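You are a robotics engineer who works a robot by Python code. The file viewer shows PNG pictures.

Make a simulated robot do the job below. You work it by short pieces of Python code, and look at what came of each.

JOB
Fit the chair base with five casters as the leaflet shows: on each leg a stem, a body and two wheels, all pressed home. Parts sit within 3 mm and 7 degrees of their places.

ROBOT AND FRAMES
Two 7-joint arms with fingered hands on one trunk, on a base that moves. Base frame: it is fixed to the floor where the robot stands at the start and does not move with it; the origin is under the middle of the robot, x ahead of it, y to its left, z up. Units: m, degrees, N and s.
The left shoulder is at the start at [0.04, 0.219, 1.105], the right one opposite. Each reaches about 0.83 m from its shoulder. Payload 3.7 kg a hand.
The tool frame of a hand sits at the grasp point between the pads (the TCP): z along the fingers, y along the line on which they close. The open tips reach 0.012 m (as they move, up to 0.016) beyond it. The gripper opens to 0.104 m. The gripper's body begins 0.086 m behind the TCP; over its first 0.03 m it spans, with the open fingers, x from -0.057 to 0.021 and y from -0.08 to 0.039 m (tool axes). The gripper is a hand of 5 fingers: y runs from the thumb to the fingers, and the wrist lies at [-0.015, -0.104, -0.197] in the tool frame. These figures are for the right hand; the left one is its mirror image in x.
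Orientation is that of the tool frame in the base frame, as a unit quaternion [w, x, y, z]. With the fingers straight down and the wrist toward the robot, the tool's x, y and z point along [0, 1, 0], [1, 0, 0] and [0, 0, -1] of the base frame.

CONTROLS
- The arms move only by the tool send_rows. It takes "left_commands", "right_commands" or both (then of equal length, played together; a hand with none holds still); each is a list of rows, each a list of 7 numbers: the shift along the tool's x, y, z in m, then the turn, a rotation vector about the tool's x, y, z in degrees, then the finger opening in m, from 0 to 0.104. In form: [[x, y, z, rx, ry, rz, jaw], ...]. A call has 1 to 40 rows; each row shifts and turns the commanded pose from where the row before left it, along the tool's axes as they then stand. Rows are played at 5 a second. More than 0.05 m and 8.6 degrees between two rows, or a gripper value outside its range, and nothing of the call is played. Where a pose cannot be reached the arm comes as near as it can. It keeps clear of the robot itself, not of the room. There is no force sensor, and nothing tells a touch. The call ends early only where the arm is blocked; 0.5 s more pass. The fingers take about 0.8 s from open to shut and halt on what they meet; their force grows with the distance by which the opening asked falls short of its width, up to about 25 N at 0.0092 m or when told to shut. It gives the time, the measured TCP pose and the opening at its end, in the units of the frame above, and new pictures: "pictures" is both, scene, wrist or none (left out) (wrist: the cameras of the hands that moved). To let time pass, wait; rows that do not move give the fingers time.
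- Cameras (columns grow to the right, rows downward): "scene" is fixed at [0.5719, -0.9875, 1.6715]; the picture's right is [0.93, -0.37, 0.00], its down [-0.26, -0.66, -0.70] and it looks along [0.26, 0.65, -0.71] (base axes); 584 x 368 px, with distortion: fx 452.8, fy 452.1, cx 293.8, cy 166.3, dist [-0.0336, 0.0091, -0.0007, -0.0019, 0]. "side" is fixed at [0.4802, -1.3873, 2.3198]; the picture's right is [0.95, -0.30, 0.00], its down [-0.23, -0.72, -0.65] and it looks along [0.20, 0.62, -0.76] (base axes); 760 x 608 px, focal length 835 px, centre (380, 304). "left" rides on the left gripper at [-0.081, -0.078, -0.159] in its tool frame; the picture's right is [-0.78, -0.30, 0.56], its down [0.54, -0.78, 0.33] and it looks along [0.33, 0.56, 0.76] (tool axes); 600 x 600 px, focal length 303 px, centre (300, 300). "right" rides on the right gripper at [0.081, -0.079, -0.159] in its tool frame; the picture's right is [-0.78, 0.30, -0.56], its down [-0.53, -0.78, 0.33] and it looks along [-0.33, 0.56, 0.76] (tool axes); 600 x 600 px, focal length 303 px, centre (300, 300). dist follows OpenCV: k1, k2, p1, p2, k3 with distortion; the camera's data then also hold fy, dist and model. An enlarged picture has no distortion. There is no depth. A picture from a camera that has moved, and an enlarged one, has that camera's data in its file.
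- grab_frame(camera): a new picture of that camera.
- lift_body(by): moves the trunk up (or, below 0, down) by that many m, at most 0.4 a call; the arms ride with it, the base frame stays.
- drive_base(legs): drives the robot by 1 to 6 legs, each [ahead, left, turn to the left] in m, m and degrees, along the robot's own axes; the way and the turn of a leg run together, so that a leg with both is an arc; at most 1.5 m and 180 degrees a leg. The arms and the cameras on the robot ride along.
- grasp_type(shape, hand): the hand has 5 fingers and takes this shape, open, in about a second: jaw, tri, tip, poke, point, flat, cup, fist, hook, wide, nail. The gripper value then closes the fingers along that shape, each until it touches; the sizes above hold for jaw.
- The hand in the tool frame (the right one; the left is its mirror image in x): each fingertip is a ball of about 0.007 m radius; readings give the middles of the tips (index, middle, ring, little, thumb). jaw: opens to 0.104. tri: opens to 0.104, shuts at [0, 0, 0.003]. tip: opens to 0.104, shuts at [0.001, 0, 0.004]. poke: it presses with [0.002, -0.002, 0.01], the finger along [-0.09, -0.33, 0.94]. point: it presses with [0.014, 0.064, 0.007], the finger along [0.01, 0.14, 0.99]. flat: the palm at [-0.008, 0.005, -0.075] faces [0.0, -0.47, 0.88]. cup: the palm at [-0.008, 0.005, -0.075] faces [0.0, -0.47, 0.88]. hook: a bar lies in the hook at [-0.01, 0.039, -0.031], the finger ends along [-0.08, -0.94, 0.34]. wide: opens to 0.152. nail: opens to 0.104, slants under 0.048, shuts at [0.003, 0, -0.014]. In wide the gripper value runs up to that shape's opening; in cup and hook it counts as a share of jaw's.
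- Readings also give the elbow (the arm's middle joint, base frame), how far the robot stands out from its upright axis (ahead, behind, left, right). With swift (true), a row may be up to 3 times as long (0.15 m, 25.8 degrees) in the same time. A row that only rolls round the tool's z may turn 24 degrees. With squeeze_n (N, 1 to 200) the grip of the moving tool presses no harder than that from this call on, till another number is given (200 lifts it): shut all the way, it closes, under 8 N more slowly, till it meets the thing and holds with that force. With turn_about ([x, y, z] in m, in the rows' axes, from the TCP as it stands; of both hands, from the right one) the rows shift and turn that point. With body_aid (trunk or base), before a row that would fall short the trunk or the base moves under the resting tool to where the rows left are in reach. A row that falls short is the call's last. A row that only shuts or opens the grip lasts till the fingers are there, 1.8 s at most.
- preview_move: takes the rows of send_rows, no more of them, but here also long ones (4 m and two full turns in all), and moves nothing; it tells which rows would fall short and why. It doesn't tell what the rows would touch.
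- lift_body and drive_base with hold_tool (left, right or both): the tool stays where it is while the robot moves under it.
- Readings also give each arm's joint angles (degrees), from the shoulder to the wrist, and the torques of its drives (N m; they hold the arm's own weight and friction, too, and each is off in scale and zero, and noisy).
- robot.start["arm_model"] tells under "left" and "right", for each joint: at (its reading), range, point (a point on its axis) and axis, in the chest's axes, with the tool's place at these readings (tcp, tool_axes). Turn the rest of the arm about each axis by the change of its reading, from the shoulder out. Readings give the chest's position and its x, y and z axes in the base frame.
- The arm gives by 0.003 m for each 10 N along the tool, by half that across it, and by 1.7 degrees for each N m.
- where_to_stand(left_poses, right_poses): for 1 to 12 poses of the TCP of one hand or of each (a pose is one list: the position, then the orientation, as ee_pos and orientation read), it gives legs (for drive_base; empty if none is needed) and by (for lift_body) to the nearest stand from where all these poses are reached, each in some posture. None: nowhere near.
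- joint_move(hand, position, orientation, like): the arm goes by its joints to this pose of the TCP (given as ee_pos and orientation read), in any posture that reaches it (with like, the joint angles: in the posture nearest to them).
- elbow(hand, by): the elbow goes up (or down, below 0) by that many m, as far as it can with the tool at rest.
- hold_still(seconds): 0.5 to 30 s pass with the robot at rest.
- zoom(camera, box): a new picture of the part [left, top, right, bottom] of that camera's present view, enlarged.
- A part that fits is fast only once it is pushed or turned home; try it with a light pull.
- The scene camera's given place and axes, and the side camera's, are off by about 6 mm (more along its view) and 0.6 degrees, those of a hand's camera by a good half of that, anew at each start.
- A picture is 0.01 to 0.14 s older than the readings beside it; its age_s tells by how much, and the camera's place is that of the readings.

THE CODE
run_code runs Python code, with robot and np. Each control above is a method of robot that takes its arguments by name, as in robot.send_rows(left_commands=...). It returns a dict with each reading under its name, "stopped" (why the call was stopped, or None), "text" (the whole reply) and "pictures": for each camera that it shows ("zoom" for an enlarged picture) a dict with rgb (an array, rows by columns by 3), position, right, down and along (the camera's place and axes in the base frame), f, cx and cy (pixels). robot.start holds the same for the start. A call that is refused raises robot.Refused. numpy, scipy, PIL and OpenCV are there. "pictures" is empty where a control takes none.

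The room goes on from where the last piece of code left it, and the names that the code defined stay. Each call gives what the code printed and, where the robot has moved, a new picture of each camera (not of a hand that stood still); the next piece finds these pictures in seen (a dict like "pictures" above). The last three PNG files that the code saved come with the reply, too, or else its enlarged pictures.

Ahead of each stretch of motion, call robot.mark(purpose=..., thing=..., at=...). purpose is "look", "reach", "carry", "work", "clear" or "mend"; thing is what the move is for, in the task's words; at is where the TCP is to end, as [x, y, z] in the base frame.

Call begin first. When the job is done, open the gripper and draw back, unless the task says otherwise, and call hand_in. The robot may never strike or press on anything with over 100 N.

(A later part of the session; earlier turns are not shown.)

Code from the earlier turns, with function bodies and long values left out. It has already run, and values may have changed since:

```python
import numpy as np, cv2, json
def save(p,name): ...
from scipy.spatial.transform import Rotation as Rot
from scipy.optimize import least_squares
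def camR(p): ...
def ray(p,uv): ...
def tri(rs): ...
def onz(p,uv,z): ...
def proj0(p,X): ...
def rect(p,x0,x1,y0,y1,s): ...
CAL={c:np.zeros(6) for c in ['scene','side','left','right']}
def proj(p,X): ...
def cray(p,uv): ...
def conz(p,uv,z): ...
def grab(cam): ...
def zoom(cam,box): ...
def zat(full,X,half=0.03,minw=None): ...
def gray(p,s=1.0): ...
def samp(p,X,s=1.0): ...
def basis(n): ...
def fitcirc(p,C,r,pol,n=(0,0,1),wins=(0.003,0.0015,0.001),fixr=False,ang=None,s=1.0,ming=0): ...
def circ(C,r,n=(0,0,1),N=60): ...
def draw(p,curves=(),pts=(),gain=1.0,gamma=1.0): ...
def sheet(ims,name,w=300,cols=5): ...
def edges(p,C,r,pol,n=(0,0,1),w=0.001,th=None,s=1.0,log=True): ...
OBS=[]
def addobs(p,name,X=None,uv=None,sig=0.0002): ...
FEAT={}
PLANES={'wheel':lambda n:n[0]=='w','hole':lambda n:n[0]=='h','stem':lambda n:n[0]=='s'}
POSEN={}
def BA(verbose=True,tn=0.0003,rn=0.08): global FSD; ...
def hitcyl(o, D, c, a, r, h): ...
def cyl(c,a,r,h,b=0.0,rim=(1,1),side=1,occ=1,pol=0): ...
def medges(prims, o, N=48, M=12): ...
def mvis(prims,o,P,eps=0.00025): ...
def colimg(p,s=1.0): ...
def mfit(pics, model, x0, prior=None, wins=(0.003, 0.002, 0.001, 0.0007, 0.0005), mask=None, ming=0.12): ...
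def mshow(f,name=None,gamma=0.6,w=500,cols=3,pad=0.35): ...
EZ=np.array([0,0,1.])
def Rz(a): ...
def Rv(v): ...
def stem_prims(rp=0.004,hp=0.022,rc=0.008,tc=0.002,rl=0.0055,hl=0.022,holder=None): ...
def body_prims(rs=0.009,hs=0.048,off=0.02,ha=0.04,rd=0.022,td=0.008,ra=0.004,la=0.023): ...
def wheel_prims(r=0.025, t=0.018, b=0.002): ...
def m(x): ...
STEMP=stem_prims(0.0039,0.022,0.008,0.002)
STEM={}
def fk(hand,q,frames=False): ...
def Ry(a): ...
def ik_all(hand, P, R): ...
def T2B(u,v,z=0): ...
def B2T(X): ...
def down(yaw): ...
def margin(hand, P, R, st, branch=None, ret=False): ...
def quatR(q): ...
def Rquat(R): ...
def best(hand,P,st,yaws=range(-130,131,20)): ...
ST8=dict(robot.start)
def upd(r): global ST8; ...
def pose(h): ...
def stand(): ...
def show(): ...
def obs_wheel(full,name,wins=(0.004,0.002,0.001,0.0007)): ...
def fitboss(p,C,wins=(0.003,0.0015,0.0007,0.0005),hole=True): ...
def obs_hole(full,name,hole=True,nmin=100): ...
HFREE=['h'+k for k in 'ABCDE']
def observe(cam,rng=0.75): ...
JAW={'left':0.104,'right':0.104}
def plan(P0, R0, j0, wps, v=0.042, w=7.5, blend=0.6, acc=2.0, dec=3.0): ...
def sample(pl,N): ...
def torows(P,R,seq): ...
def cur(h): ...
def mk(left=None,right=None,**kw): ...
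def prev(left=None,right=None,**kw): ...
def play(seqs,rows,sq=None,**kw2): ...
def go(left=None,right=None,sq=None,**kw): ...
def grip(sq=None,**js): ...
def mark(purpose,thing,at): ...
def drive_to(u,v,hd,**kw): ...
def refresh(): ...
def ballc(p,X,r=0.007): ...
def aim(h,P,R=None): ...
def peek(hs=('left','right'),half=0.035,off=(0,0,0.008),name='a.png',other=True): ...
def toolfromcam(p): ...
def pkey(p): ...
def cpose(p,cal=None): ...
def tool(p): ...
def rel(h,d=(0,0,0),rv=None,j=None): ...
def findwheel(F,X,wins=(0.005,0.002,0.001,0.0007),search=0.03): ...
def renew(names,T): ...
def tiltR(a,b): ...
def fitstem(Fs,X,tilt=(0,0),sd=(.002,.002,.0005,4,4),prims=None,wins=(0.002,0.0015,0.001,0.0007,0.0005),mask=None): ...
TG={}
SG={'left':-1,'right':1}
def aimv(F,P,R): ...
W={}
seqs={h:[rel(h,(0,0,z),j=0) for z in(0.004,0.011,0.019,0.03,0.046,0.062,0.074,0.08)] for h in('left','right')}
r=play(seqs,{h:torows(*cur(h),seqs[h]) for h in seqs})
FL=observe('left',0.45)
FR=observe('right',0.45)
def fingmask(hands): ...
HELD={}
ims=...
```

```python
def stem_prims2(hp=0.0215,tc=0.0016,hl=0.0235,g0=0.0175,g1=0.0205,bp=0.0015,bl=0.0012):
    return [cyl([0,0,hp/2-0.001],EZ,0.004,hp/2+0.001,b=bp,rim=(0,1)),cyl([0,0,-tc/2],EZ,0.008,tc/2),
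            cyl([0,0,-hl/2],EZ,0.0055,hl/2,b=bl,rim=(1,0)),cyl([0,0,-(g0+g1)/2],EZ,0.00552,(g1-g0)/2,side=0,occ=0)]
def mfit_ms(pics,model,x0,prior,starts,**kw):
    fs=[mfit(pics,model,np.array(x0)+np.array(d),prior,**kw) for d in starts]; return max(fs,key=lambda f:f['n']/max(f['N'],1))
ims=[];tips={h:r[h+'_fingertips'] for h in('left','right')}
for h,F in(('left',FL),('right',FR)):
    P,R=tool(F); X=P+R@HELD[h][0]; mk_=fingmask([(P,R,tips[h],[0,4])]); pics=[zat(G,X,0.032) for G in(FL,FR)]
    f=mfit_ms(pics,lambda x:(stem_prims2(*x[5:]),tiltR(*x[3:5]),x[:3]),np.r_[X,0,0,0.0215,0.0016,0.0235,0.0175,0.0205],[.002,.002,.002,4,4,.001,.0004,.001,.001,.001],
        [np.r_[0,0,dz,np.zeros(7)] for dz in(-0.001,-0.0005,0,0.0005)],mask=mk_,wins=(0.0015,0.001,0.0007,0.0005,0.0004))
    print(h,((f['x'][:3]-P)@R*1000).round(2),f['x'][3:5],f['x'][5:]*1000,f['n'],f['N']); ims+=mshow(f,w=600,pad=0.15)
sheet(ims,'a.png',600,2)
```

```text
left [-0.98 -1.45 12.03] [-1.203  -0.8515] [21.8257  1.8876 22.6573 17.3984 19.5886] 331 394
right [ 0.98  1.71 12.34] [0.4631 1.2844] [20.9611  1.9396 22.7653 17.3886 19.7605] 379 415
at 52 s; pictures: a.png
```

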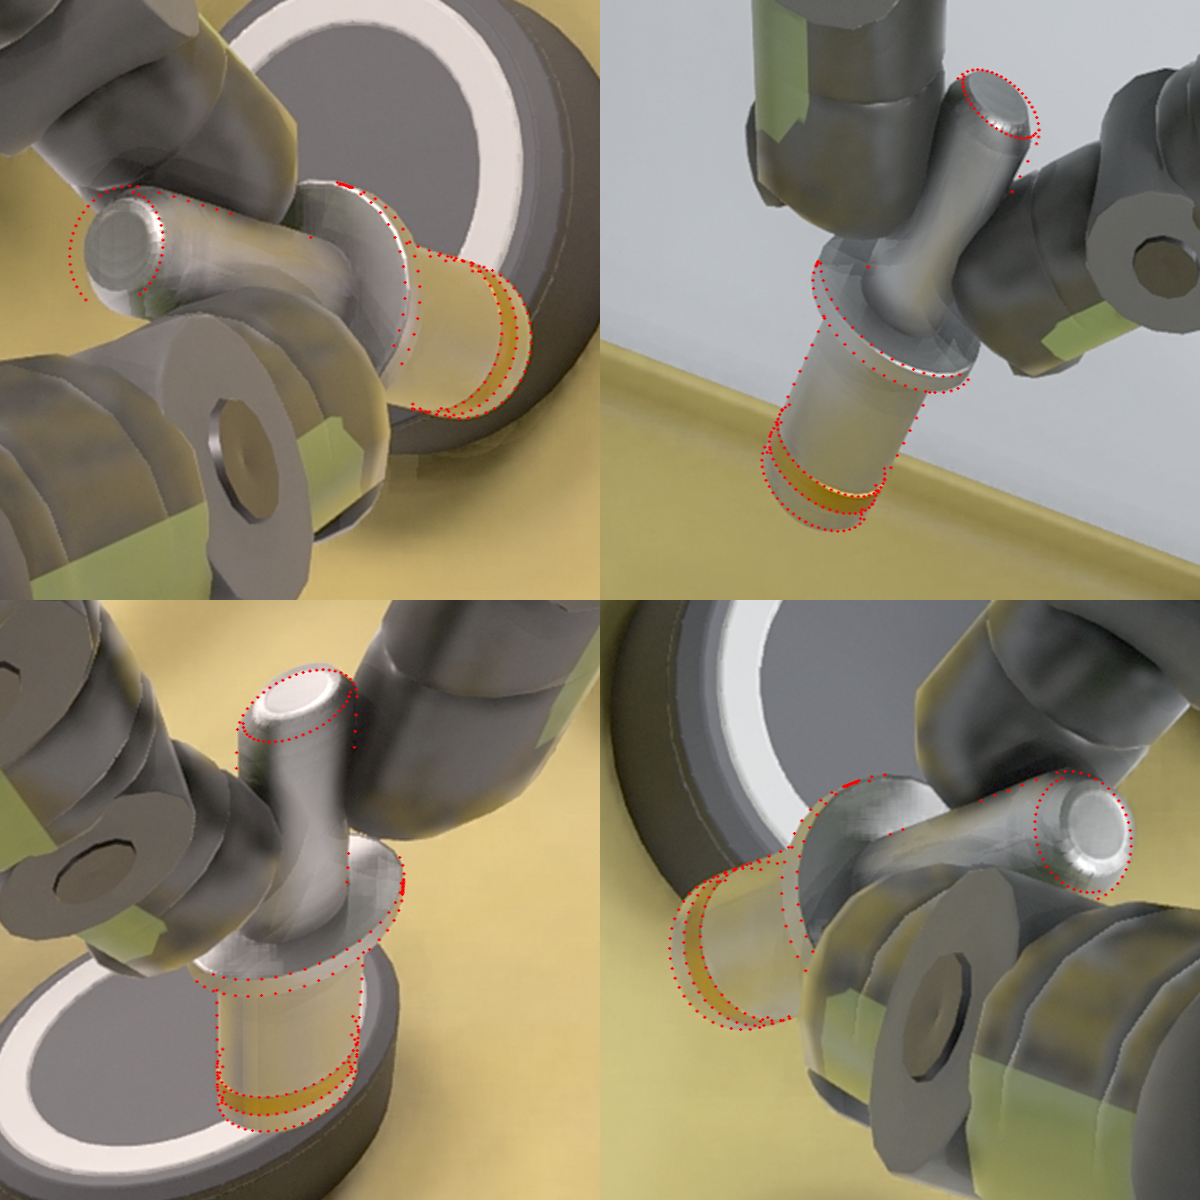

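```python
STEMP=stem_prims2(0.0215,0.0019,0.0228,0.0174,0.0197,bp=0.002)
STEMP.append(cyl([0,0,0.0215],EZ,0.0024,0,rim=(0,1),side=0,occ=0))
def held_stem(h,Fs,c0=None,a0=None,sd=(.002,.002,.002,3,3)):
    F=[G for G in Fs if G['cam']==h][0]; P,R=tool(F); X=P+R@(np.array([0,0,0.0123]) if c0 is None else c0)
    a=EZ if a0 is None else R@a0; t0=np.degrees([-a[1],a[0]])
    mk_=fingmask([(P,R,ST8[h+'_fingertips'],[0,4])]); pics=[p for p in(zat(G,X,0.032) for G in Fs) if p is not None]
    st=[np.zeros(5)]+[np.r_[R@d,0,0] for d in([0.001,0,0],[-0.001,0,0],[0,0.0012,0],[0,-0.0012,0])]+[np.r_[0,0,0,d] for d in([2,0],[-2,0],[0,2],[0,-2])]
    f=mfit_ms(pics,lambda x:(STEMP,tiltR(*x[3:5]),x[:3]),np.r_[X,t0],sd,st,mask=mk_,wins=(0.002,0.0012,0.0008,0.0005,0.0004))
    c=(f['x'][:3]-P)@R; a=tiltR(*f['x'][3:])[:,2]@R; print(h,'collar in tool',(c*1000).round(2),'axis',a.round(3),'tip',((c-0.023*a)*1000).round(2),f['n'],f['N'])
    return c,a,f
ims=[]
for h in('left','right'):
    c,a,f=held_stem(h,[FL,FR],HELD[h][0]); HELD[h]=(c,a); ims+=mshow(f,w=400,pad=0.15)
sheet(ims,'a.png',400,4)
refresh(); HOLE={k:FEAT['h'+k] for k in 'ABCDE'}
for u,v,hd in [(0.24,-0.42,20),(0.24,-0.45,25),(0.22,-0.42,15),(0.24,-0.5,30),(0.27,-0.4,20)]:
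    st=tuple(T2B(u,v)[:2])+(hd,1.10); print('stand',u,v,hd)
    print('  left',{k:best('left',STEM[k]+[0,0,0.01],st) for k in(1,3)},{k:best('left',HOLE[k]+[0,0,0.01],st) for k in 'AE'})
    print('  right',{k:best('right',STEM[k]+[0,0,0.01],st) for k in(0,1)},{k:best('right',HOLE[k]+[0,0,0.01],st) for k in 'ABCDE'})
```

```text
left collar in tool [-1.21 -1.7  11.74] axis [ 0.011 -0.032 -0.999] tip [-1.47 -0.97 34.72] 397 485
right collar in tool [ 0.96  1.69 12.4 ] axis [-0.025  0.001 -1.   ] tip [ 1.54  1.67 35.4 ] 473 513
stand 0.24 -0.42 20
  left {1: (43, -90), 3: (49, -30)} {'A': (32, -30), 'E': (20, -70)}
  right {0: (34, 130), 1: (21, 90)} {'A': (53, 110), 'B': (29, -10), 'C': (41, -30), 'D': (44, 110), 'E': (16, -130)}
stand 0.24 -0.45 25
  left {1: (44, -90), 3: (55, -30)} {'A': (30, -30), 'E': (21, -70)}
  right {0: (36, 90), 1: (21, 90)} {'A': (49, 130), 'B': (41, -10), 'C': (39, -10), 'D': (40, 130), 'E': (14, -130)}
stand 0.22 -0.42 15
  left {1: (44, -90), 3: (50, -30)} {'A': (37, -30), 'E': (25, -70)}
  right {0: (30, 70), 1: (14, 70)} {'A': (45, 110), 'B': (-99, -130), 'C': (45, -30), 'D': (49, 90), 'E': (24, -130)}
stand 0.24 -0.5 30
  left {1: (49, -70), 3: (61, -10)} {'A': (31, -30), 'E': (27, -70)}
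  right {0: (35, 90), 1: (18, 90)} {'A': (51, 130), 'B': (44, 10), 'C': (51, 50), 'D': (34, 130), 'E': (15, -130)}
stand 0.27 -0.4 20
  left {1: (42, -110), 3: (49, -50)} {'A': (31, -50), 'E': (15, -70)}
  right {0: (31, 130), 1: (25, 90)} {'A': (51, 110), 'B': (43, -10), 'C': (42, -30), 'D': (41, 110), 'E': (9, -130)}
at 52 s; pictures: a.png
```

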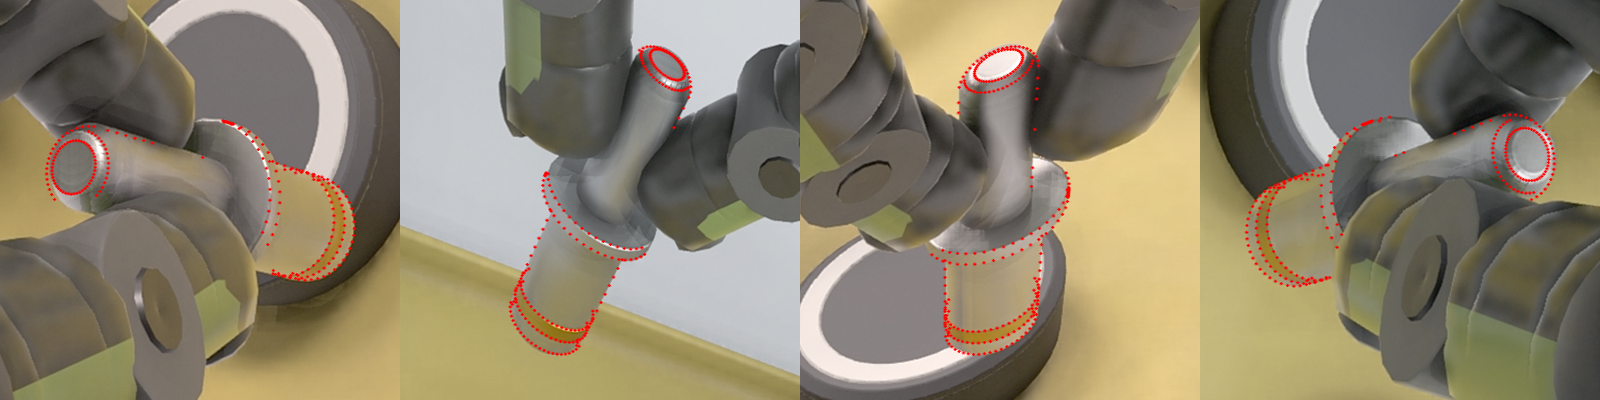

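```python
def align(a,b): return Rot.align_vectors([b],[a])[0].as_matrix()
def stem_pose(h,k,yaw,gap):
    # tool pose with the stem upright and its tip 'gap' above bore k
    c,a=HELD[h]; R=down(yaw); R=align(R@a,EZ)@R
    return FEAT['h'+k]+[0,0,gap]-R@(c-0.023*a),R
mark('carry','stems',stem_pose('right','C',20,0.012)[0])
drive_to(0.24,-0.48,28)
Pl,Rl=stem_pose('left','A',-25,0.012); Pr,Rr_=stem_pose('right','C',15,0.012)
Pc,Rc=cur('right'); Pcl,Rcl=cur('left')
L=[(Pcl*0.7+Pl*0.3+[0,0,0.015],None,0),(Pl+[-0.005,0.02,0.035],Rl,0),(Pl,Rl,0)]
Rr=[(Pr+[-0.02,0.04,0.045],Rr_,0),(Pr,Rr_,0)]
r=prev(L,Rr)
if 'every row' in r['text']: r=go(L,Rr); show()
```

```text
stand uv [ 0.2406 -0.4806  1.1047] 27.9
19 rows: every row is in reach
left fingertips at the last pose, as now bent (base frame): [[0.899, -0.237, 0.818], [0.897, -0.224, 0.881], [0.901, -0.209, 0.889], [0.906, -0.198, 0.893], [0.883, -0.228, 0.82]]
right fingertips at the last pose, as now bent (base frame): [[1.072, -0.698, 0.818], [1.062, -0.709, 0.877], [1.064, -0.725, 0.885], [1.065, -0.737, 0.89], [1.054, -0.702, 0.819]]
left at [ 0.8949 -0.2321  0.8232] err mm [1.4 1.3 0.2] deg [-0.25 -0.13  0.09] gap 0.0031 t 59.1
right at [ 1.0644 -0.7013  0.8227] err mm [ 1.3  0.2 -1. ] deg [ 0.17 -0.25 -0.04] gap 0.0027 t 59.1
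left [ 0.8949 -0.2321  0.8232] yaw -24.9 z [-0.022  0.019 -1.   ] gap 0.0031 q [53.1, -0.7, -51.8, 79.9, 39.5, -77.4, 4.1]
right [ 1.0644 -0.7013  0.8227] yaw 15.0 z [ 0.011 -0.021 -1.   ] gap 0.0027 q [52.5, 90.4, -68.3, 83.2, -95.4, 37.4, -170.3]
t 59.1 chest [0.3913, -0.3722, 1.1042]
at 59 s; pictures: scene, right, left, side
```

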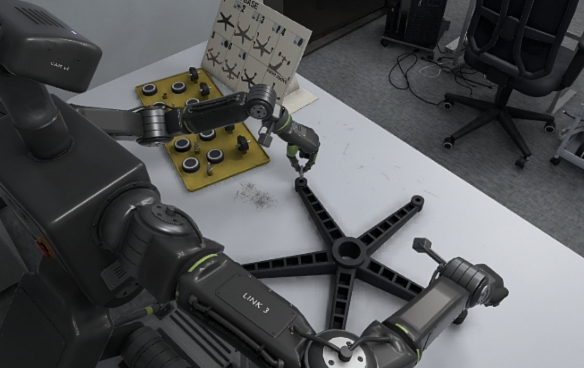

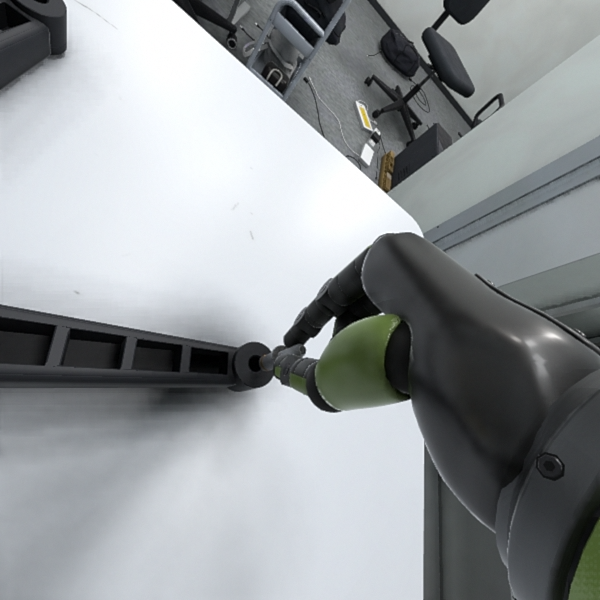

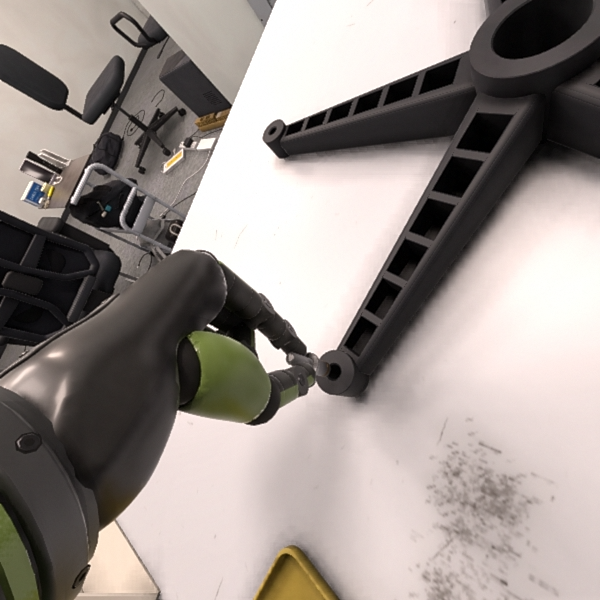

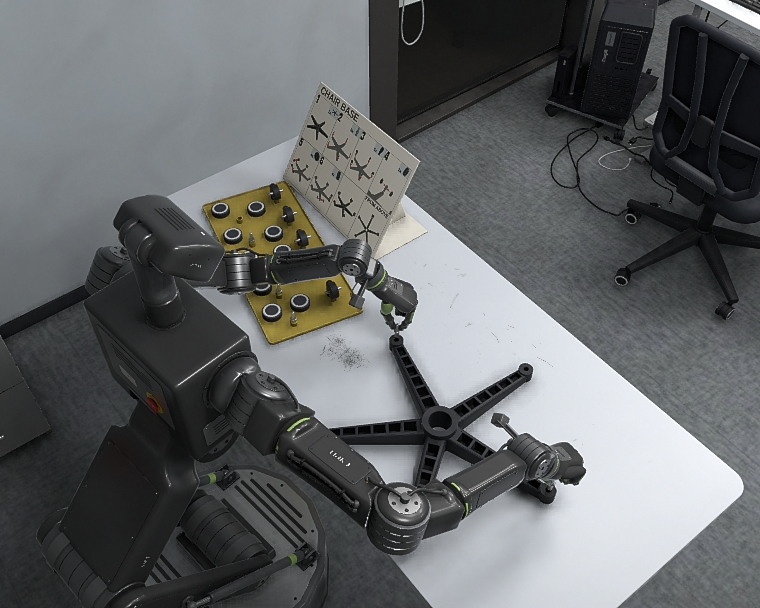

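```python
import inspect
PPRI={}
def BA(verbose=False,tn=0.0007,rn=0.06):
    cams=list(CAL); fs=sorted({o['f'] for o in OBS}); keys=sorted({o['key'] for o in OBS if o['cam'] in('left','right')})
    ci={c:i for i,c in enumerate(cams)}; fi={f:i for i,f in enumerate(fs)}; ki={k:i for i,k in enumerate(keys)}
    nc,nf,nk=len(cams),len(fs),len(keys)
    x0=np.r_[np.concatenate([CAL[c] for c in cams]),np.concatenate([FEAT[f] for f in fs]),np.concatenate([POSEN.get(k,np.zeros(6)) for k in keys])]
    O=np.array([o['o'] for o in OBS]);R=np.array([o['R'] for o in OBS]);XY=np.array([o['xy'] for o in OBS]);SG_=np.array([o['sig'] for o in OBS])
    IC=np.array([ci[o['cam']] for o in OBS]);IF=np.array([fi[o['f']] for o in OBS]);IK=np.array([ki.get(o['key'],nk) for o in OBS])
    pri=np.array([[np.radians(.4)]*3+[.004,.004,.008]]*2+[[np.radians(.25)]*3+[.0025,.0025,.004]]*2)
    pk=np.array([[np.radians(rn)]*3+[tn if k in PPRI else tn*1.35]*3 for k in keys]); K0=np.array([PPRI.get(k,np.zeros(6)) for k in keys])
    groups=[[fi[f] for f in fs if g(f)] for g in PLANES.values()]; groups=[g for g in groups if len(g)>1]
    pents=sorted({f[2:] for f in fs if f[0]=='h'}); pents=[[fi['h'+k+s] for k in 'ABCDE'] for s in pents if all('h'+k+s in fi for k in 'ABCDE')]
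    def res(x,split=False):
        C=x[:6*nc].reshape(-1,6);F=x[6*nc:6*nc+3*nf].reshape(-1,3);K=x[6*nc+3*nf:].reshape(-1,6)
        D=C[IC]+np.vstack([K,np.zeros(6)])[IK]
        v=np.einsum('nij,ni->nj',R,F[IF]-O)-D[:,3:]
        v=Rot.from_rotvec(-D[:,:3]).apply(v)
        e=(v[:,:2]/v[:,2:]-XY)/SG_[:,None]
        if split: return e
        e=e/(1+(e**2).sum(1,keepdims=True)/9)**0.25
        out=[e.ravel(),(C/pri).ravel(),((K-K0)/pk).ravel()]
        for g in groups: out.append((F[g,2]-F[g,2].mean())/0.0001)
        for g in pents:
            z=F[g,0]+1j*F[g,1]; z=z-z.mean(); w=np.exp(-2j*np.pi*np.arange(5)/5); a=(z/w).mean(); d=z-a*w
            out.append(np.r_[d.real,d.imag]/0.0001)
        return np.concatenate(out)
    o=least_squares(res,x0,x_scale=1e-3,method='lm'); x=o.x
    for i,c in enumerate(cams): CAL[c]=x[6*i:6*i+6].copy()
    for f,i in fi.items(): FEAT[f]=x[6*nc+3*i:6*nc+3*i+3].copy()
    for k,i in ki.items(): POSEN[k]=x[6*nc+3*nf+6*i:][:6].copy()
    e=res(x,True)
    if verbose:
        sd=np.sqrt(np.diag(np.linalg.pinv(o.jac.T@o.jac)))
        print('rms',np.sqrt((e**2).mean()).round(2),'worst',[(OBS[i]['cam'],OBS[i]['f'],e[i].round(1)) for i in np.argsort(-np.abs(e).max(1))[:3]])
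        for i,c in enumerate(cams): print(c,np.degrees(CAL[c][:3]).round(2),(CAL[c][3:]*1000).round(1),'sd',np.degrees(sd[6*i:6*i+3]).round(2),(sd[6*i+3:6*i+6]*1000).round(1))
def hgrab(h):
    F=grab(h); k=pkey(F)
    if k not in PPRI:
        P0,R0=tool({**F,'cam':h}) if k not in POSEN else (None,None)
        if P0 is not None:
            P1,R1=pose(h); d=P1-P0
            if np.linalg.norm(d)<0.006: PPRI[k]=np.r_[0,0,0,0.5*d@camR(F)]; POSEN[k]=PPRI[k].copy()
    return F
BOSSP=[cyl([0,0,-0.012],EZ,0.017,0.012,b=0.0006,rim=(0,1)),cyl([0,0,0],EZ,0.0067,0,rim=(0,1),side=0,occ=0)]
def occl(items,fm=None,grow=0.0008):
    # items: (prims,R,t) that hide things
    def m(p,o,W,Pl):
        v=np.ones(len(W),bool) if fm is None else fm(p,o,W,Pl)
        for prims,R,t in items: v&=mvis(prims,(o-t)@R,(W-t)@R,eps=-grow)
        return v
    return m
def held_item(h,F):
    P,R=tool(F); c,a=HELD[h]; return (STEMP,align(EZ,R@a),P+R@c)
def boss_fit(F,k,mask=None,wins=(0.003,0.002,0.001,0.0006)):
    X=FEAT['h'+k]; p=zat(F,X,0.03)
    if p is None: return None
    return mfit([p],lambda x:(BOSSP,np.eye(3),np.r_[x,X[2]]),X[:2],[.003,.003],mask=mask,wins=wins,ming=0.06)
def stem_check(h,k,ims,others=('side','scene')):
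    F=hgrab(h); P,R=tool(F); m=occl([held_item(h,F)],fingmask([(P,R,ST8[h+'_fingertips'],[0,4])]))
    f=boss_fit(F,k,m); X=np.r_[f['x'],FEAT['h'+k][2]]; print(h,k,'boss seen off',((X-FEAT['h'+k])*1000).round(1),f['n'],f['N'])
    addobs(f['pics'][0],'h'+k,X,sig=0.00015); ims+=mshow(f,w=400,pad=0.2,gamma=0.5)
    for n in HFREE:
        if n!='h'+k and np.linalg.norm(FEAT[n]-F['position'])<0.6: obs_hole(F,n)
    return F
ims=[]; FL=stem_check('left','A',ims); FR=stem_check('right','C',ims); BA(True)
for h,F,k,oth in(('left',FL,'A',['scene','side']),('right',FR,'C',[])):
    c,a,f=held_stem(h,[F]+[grab(c_) for c_ in oth],*HELD[h],sd=(.0003,.0003,.0003,.5,.5)); ims+=mshow(f,w=400,pad=0.5)
    P,R=tool(F)
    for cc,aa in(HELD[h],(c,a)): print(h,'tip - bore',((P+R@(cc-0.023*aa)-FEAT['h'+k])*1000).round(1),'axis',(R@aa).round(3))
sheet(ims,'a.png',400,3)
```

```text
left A boss seen off [0.6 1.1 0. ] 74 99
right C boss seen off [2.  1.3 0. ] 72 94
rms 0.35 worst [('scene', 'hA', array([-0.2, -1.4])), ('scene', 'wf2_1', array([0.1, 1.1])), ('left', 'wn3', array([1.1, 0.3]))]
scene [-0.4  -0.1  -0.29] [ 1.2 -4.7  4.8] sd [0.03 0.05 0.04] [1.2 1.5 1.7]
side [ 0.2  -0.03 -0.26] [ 2.   0.9 -1.3] sd [0.03 0.05 0.05] [1.6 1.7 2.2]
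left [-0.06  0.29 -0.06] [ 4.4 -3.6 -3.3] sd [0.06 0.06 0.05] [1.2 1.  1.7]
right [ 0.25 -0.1  -0.09] [2.5 1.  5. ] sd [0.06 0.05 0.05] [1.2 0.9 1.6]
left collar in tool [-1.56 -1.71 11.06] axis [ 0.01  -0.013 -1.   ] tip [-1.79 -1.41 34.06] 504 710
left tip - bore [ 0.8 -0.  12.7] axis [-0.001  0.004  1.   ]
left tip - bore [ 0.3 -0.1 13.3] axis [ 0.016 -0.005  1.   ]
right collar in tool [ 0.54  1.32 11.87] axis [-0.028  0.017 -0.999] tip [ 1.18  0.93 34.85] 206 235
right tip - bore [-0.3 -0.9 11. ] axis [-0.004 -0.004  1.   ]
right tip - bore [-1.  -1.4 11.6] axis [ 0.012 -0.002  1.   ]
at 59 s; pictures: a.png
```

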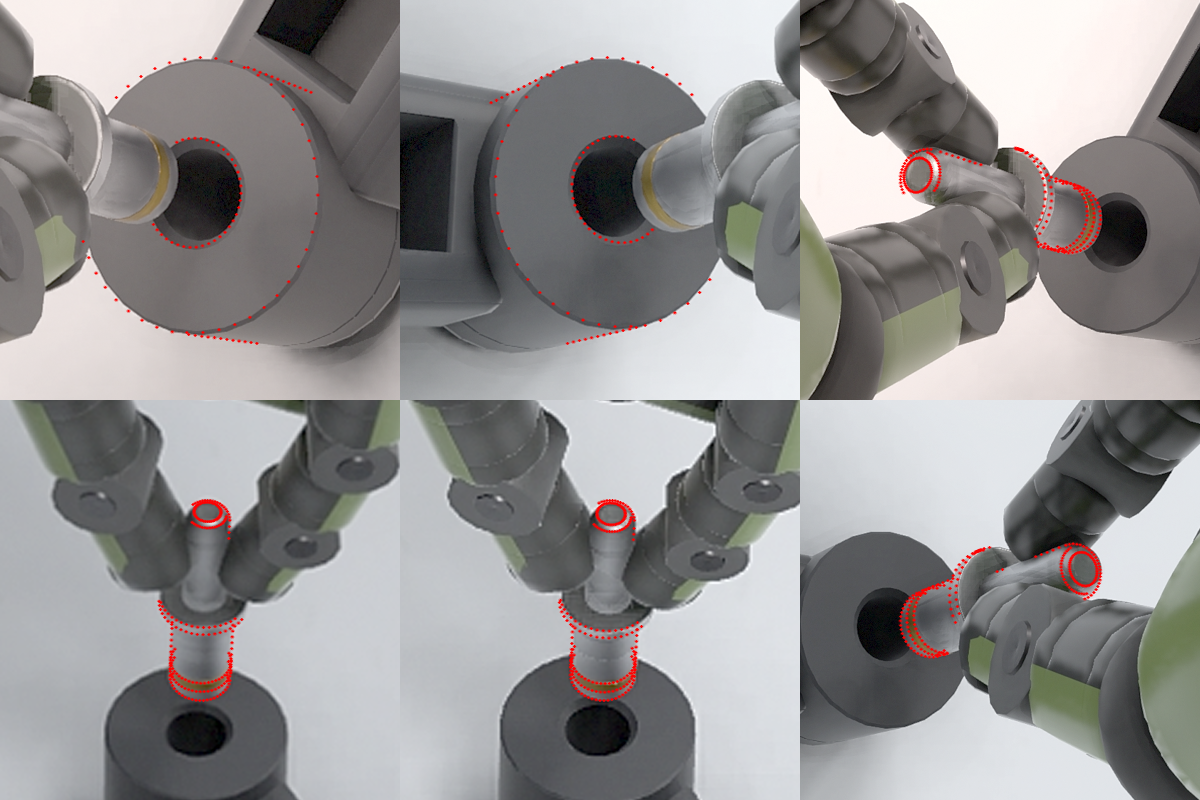

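```python
BOSSP[0]=cyl([0,0,-0.012],EZ,0.0166,0.012,b=0.0006,rim=(0,1))
TQ0={}
def tare(*hs):
    for h in hs: TQ0[h]=np.array(ST8[h+'_joint torques'])
def force(h):
    q=ST8[h+'_joint angles']; P,Rt,pts,axs=fk(h,q,True); J=np.cross(axs,P-pts); d=np.array(ST8[h+'_joint torques'])-TQ0[h]
    w=np.array([1,1,1,1,2.5,2.5,2.5]); F=np.linalg.lstsq(J*w[:,None],d*w,rcond=None)[0]
    return (Rz(stand()[2])@F).round(1)   # force the hand puts on the thing, base axes
def steps(sq=None,**d):
    # d[hand]=list of offsets (base axes) from the present aim, one per row
    seqs={h:[rel(h,x,j=JAW[h]) for x in d[h]] for h in d}
    r=play(seqs,{h:torows(*cur(h),seqs[h]) for h in seqs},sq=sq)
    print({h:force(h) for h in d if h in TQ0}); return r
def sview(cams,X,half=0.035,gamma=0.6):
    out=[]
    for c in cams:
        p=zat(grab(c),X,half)
        if p is None: continue
        im=draw(p,gamma=gamma); u=proj(p,X)[0]; hh=p['f']*half/np.linalg.norm(X-p['position'])*(1.25 if c in('left','right') else 1); s=200/hh
        out.append(cv2.warpAffine(im,np.array([[s,0,200-s*u[0]],[0,s,200-s*u[1]]]),(400,400),flags=cv2.INTER_CUBIC))
    return out
tare('left','right')
mark('work','stems',cur('left')[0]-[0,0,0.036])
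dl=np.array([-0.0004,0.0001,0]);dr=np.array([0.0008,0.0012,0])
r=steps(left=[dl-[0,0,z] for z in(0.004,0.009,0.013,0.016,0.019,0.022)],right=[dr-[0,0,z] for z in(0.003,0.007,0.011,0.014,0.017,0.020)])
sheet(sview(['left','scene'],FEAT['hA']+[0,0,0.012])+sview(['right'],FEAT['hC']+[0,0,0.012]),'a.png',400,3)
```

```text
left at [ 0.8951 -0.2334  0.8084] err mm [ 2.  -0.1  7.4] deg [-0.51 -0.56 -0.07] gap 0.0062 t 60.8
right at [ 1.0642 -0.7009  0.8052] err mm [ 0.3 -0.6  1.5] deg [ 0.35 -0.39 -0.13] gap 0.0047 t 60.8
{'left': array([-1.7,  1.6, -8.6]), 'right': array([ 1.3,  0.4, -4.1])}
at 61 s; pictures: scene, right, left, side, a.png
```

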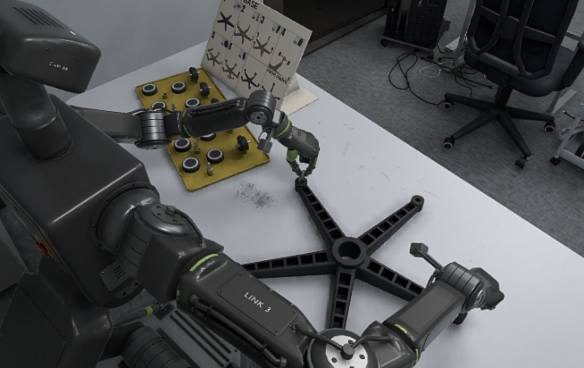

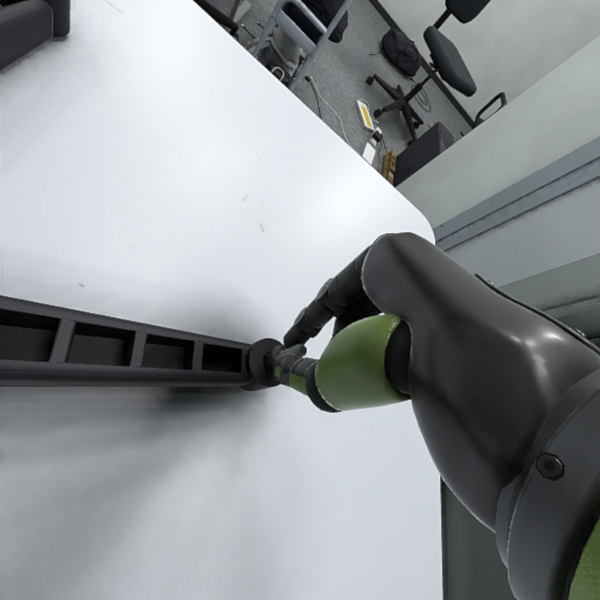

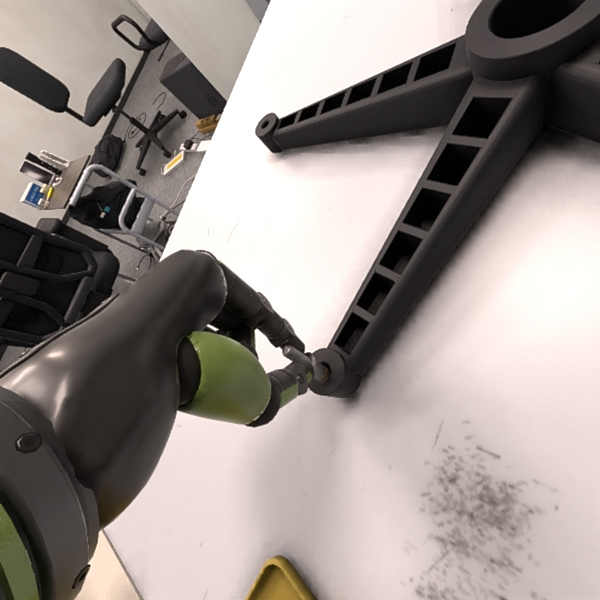

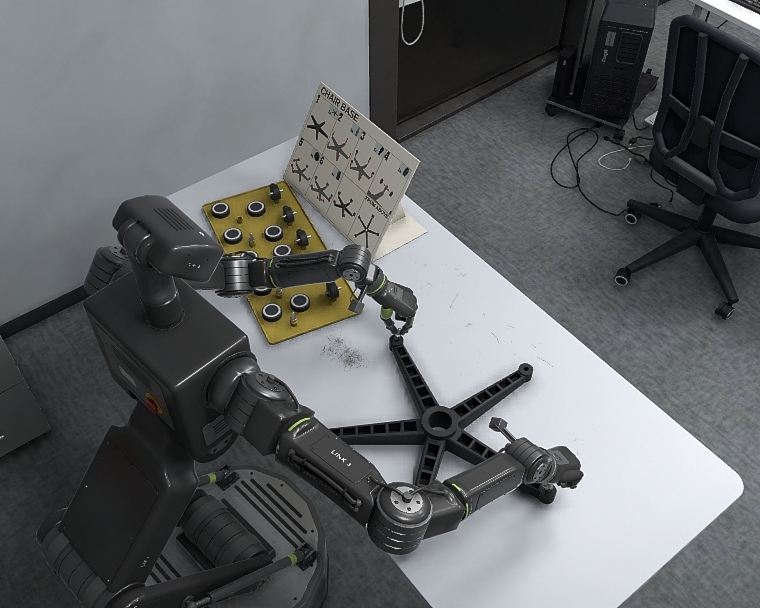

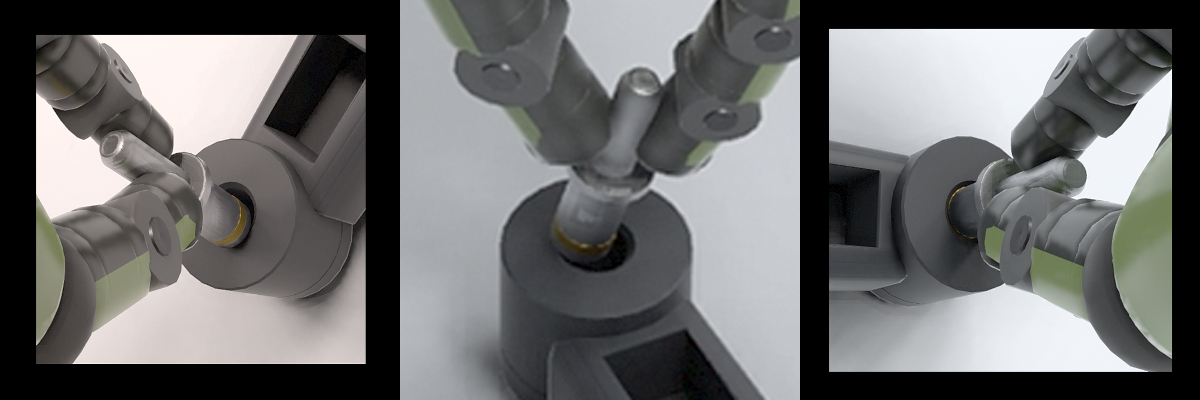

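```python
mark('mend','stem',cur('left')[0]+[0,0,0.012])
r=steps(left=[[0,0,z] for z in(0.004,0.009,0.013)])
ims=[]; FL=hgrab('left'); SC=grab('scene'); SD=grab('side')
sheet(sview(['left','scene','side'],FEAT['hA']+[0,0,0.02]),'b.png',500,3); print(r['left_fingertips'])
```

```text
left at [ 0.8919 -0.2316  0.8147] err mm [-1.2  1.7  0.7] deg [-0.15 -0.06  0.09] gap 0.0046 t 61.9
{'left': array([-0.7, -0.5,  0.8])}
[[-0.001, 0.008, 0.0038], [0.0091, -0.0024, -0.0582], [0.025, -0.0041, -0.066], [0.0368, -0.0061, -0.0695], [-0.0005, -0.0105, 0.002]]
at 62 s; pictures: scene, left, side, b.png
```

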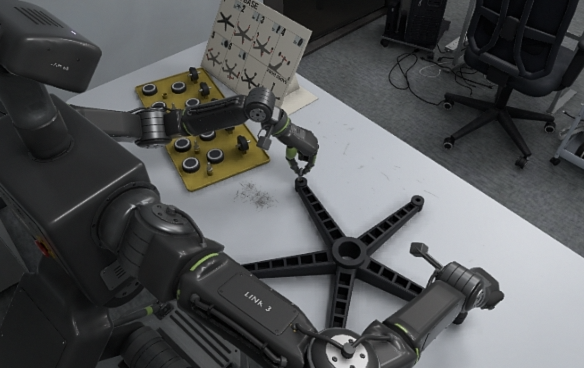

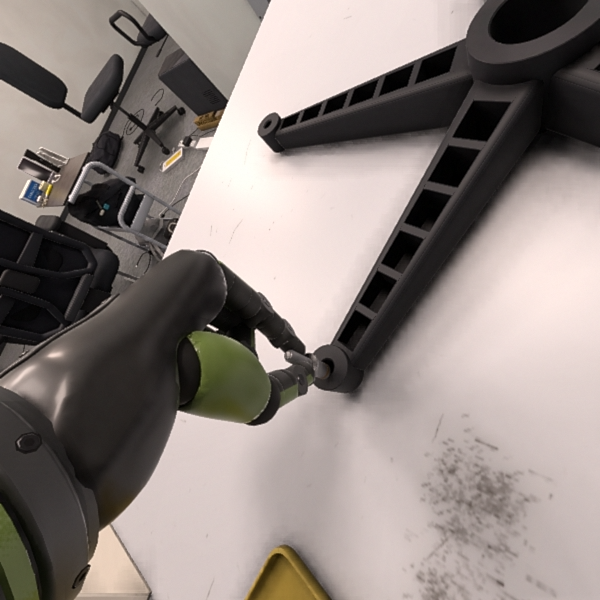

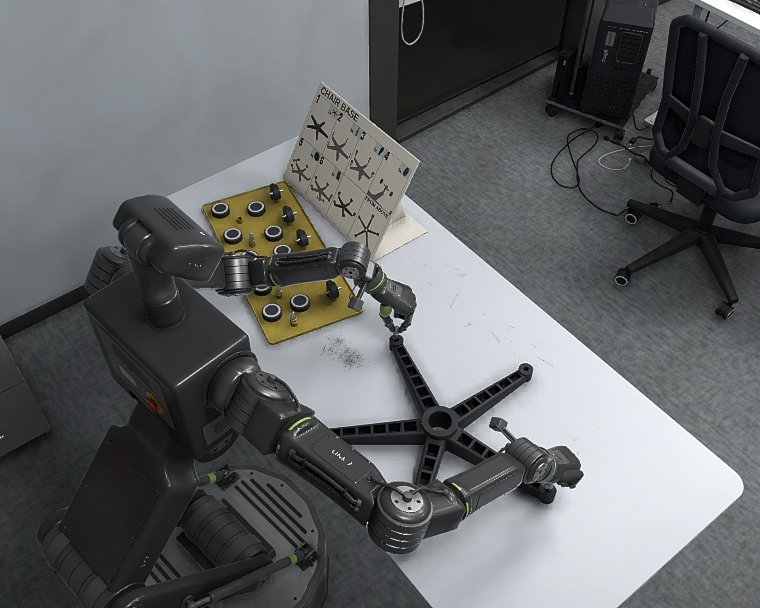

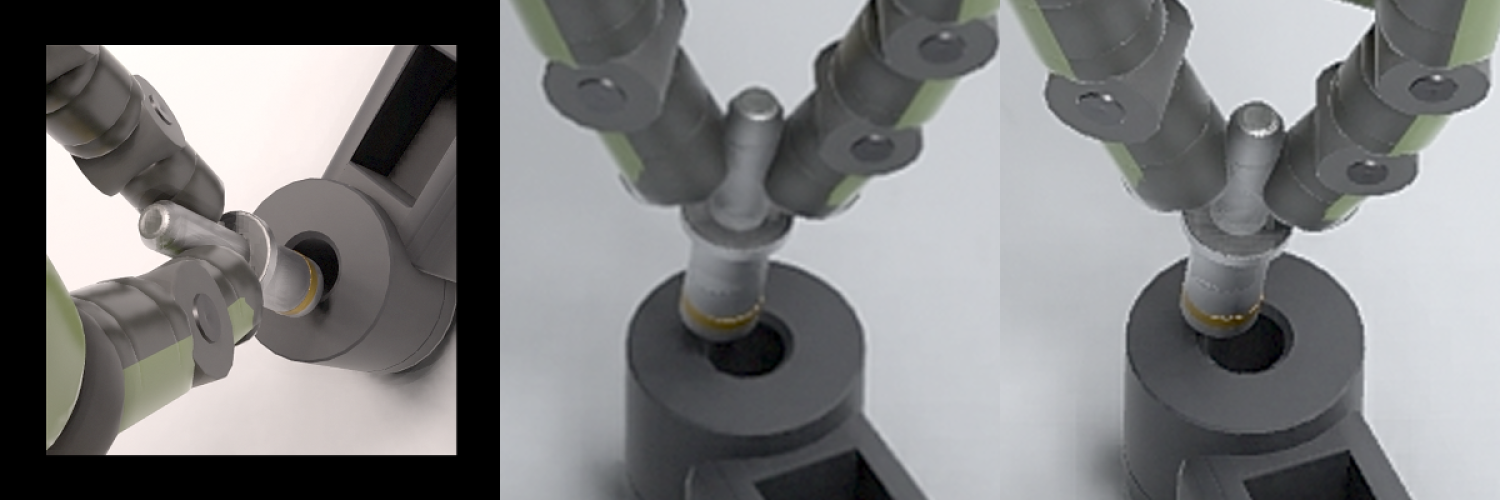

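```python
def rel_check(h,k,oth=('scene','side'),sd=(.0005,.0005,.0005,1.5,1.5),name='a.png',update=True):
    ims=[]; F=stem_check(h,k,ims); BA()
    c,a,f=held_stem(h,[F]+[grab(c_) for c_ in oth],*HELD[h],sd=sd); ims+=mshow(f,w=400,pad=0.4)
    if update: HELD[h]=(c,a)
    P,R=tool(F); d=P+R@(c-0.023*a)-FEAT['h'+k]; print(h,'tip - bore',(d*1000).round(1),'axis',(R@a).round(3),'tool-cmd',((P-cur(h)[0])*1000).round(1))
    if name: sheet(ims,name,400,4)
    return F,d
HELD['left']=(np.array([-0.0012,-0.002,0.011]),np.array([0.0,0.11,-0.994]))
FL,d=rel_check('left','A',sd=(.002,.002,.002,5,5))
```

```text
left A boss seen off [-0.5  0.2  0. ] 58 85
left collar in tool [-1.28 -1.51 10.67] axis [ 0.009  0.083 -0.996] tip [-1.49 -3.42 33.59] 509 743
left tip - bore [-3.7  2.3  4.8] axis [ 0.102 -0.047  0.994] tool-cmd [-0.6  1.8  0.9]
at 62 s; pictures: a.png
```

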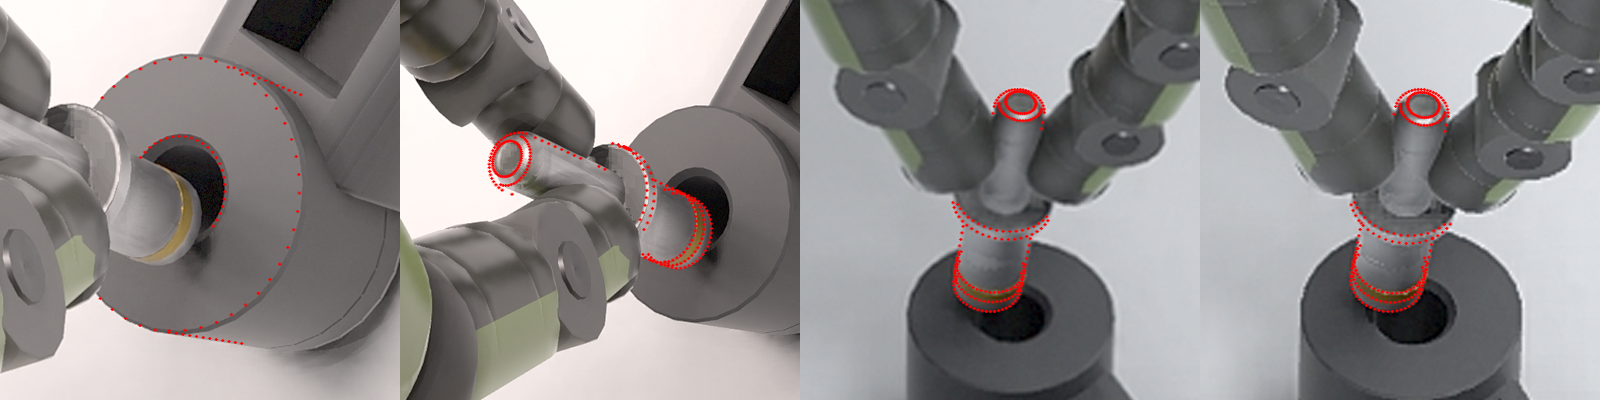

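```python
def yawof(R): return np.degrees(np.arctan2(R[1,1],R[0,1]))
def stem_to(F,k,gap):
    h=F['cam']; Pm,Rm=tool(F); c,a=HELD[h]; R=align(Rm@a,EZ)@Rm; P=FEAT['h'+k]+[0,0,gap]-R@(c-0.023*a)
    return aimv(F,P,R)
P,R=stem_to(FL,'A',0.002); mark('mend','stem',P)
r=go([(P+[0,0,0.003],R,0),(P,R,0)],v=0.004,w=3,blend=0.3)
FL,d=rel_check('left','A')
```

```text
left at [ 0.8929 -0.2326  0.8126] err mm [-0.4  1.4  1.1] deg [-0.05  0.19  0.21] gap 0.0026 t 63.2
left A boss seen off [-0.9 -0.5  0. ] 71 92
left collar in tool [-0.56 -2.32 11.07] axis [-0.008  0.086 -0.996] tip [-0.38 -4.31 33.98] 527 739
left tip - bore [0.2 1.4 2.5] axis [-0.001 -0.019  1.   ] tool-cmd [-0.   1.7  1.5]
at 63 s; pictures: scene, left, side, a.png
```

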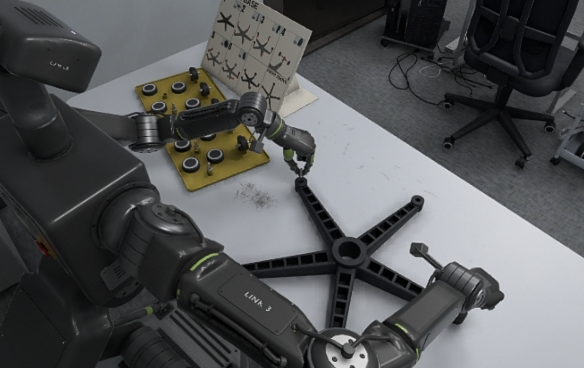

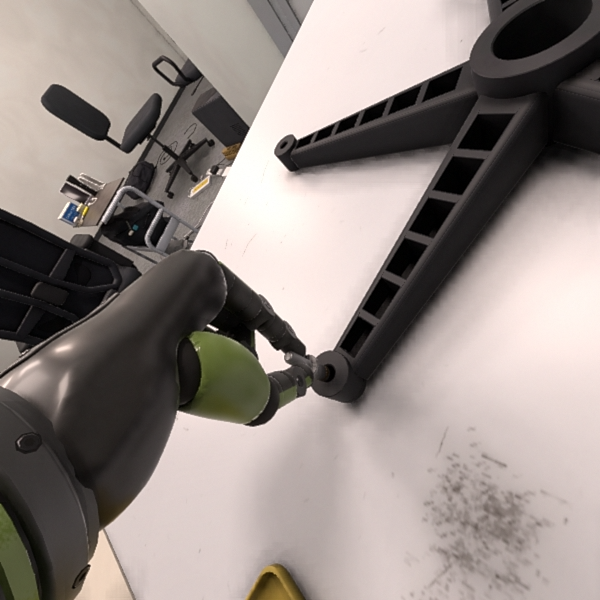

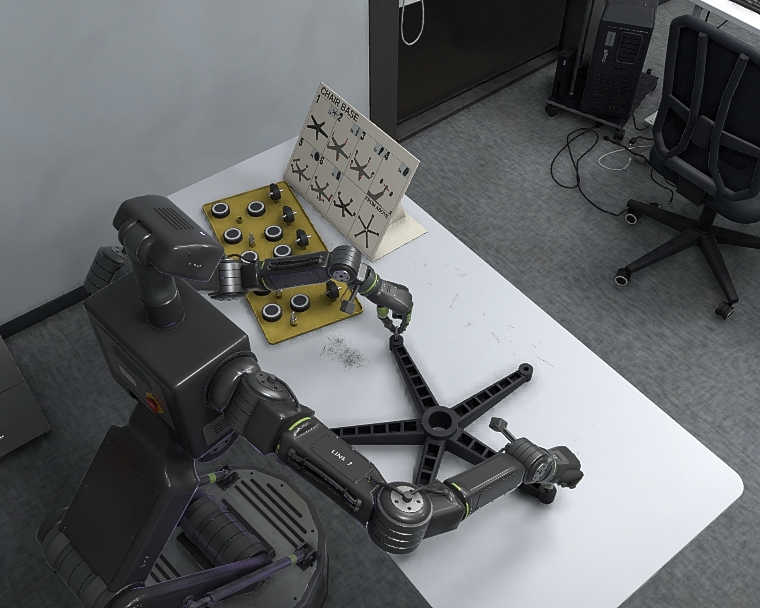

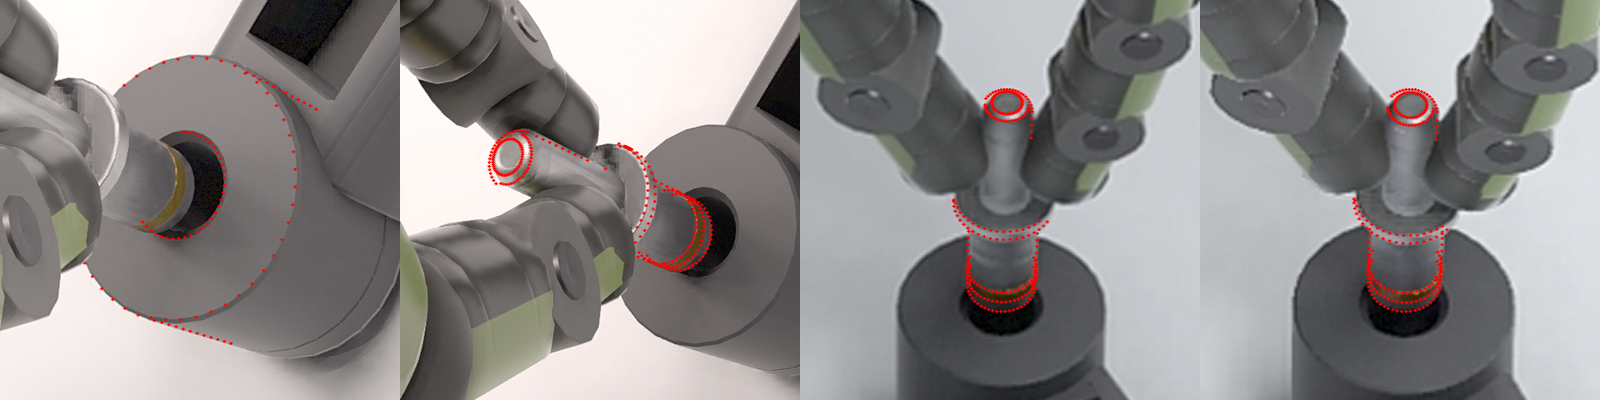

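```python
tare('left'); mark('work','stem',cur('left')[0]-[0,0,0.024])
dl=np.array([-0.0001,-0.0011,0])
r=steps(left=[dl-[0,0,z] for z in(0.0005,0.002,0.004,0.0065)])
sheet(sview(['left','scene'],FEAT['hA']+[0,0,0.012],0.028),'a.png',500,3)
```

```text
left at [ 0.8932 -0.2342  0.8048] err mm [-0.   0.9 -0.2] deg [-0.09  0.03  0.27] gap 0.0041 t 64.4
{'left': array([-0.7, -0.2, -0.8])}
at 64 s; pictures: scene, left, side, a.png
```

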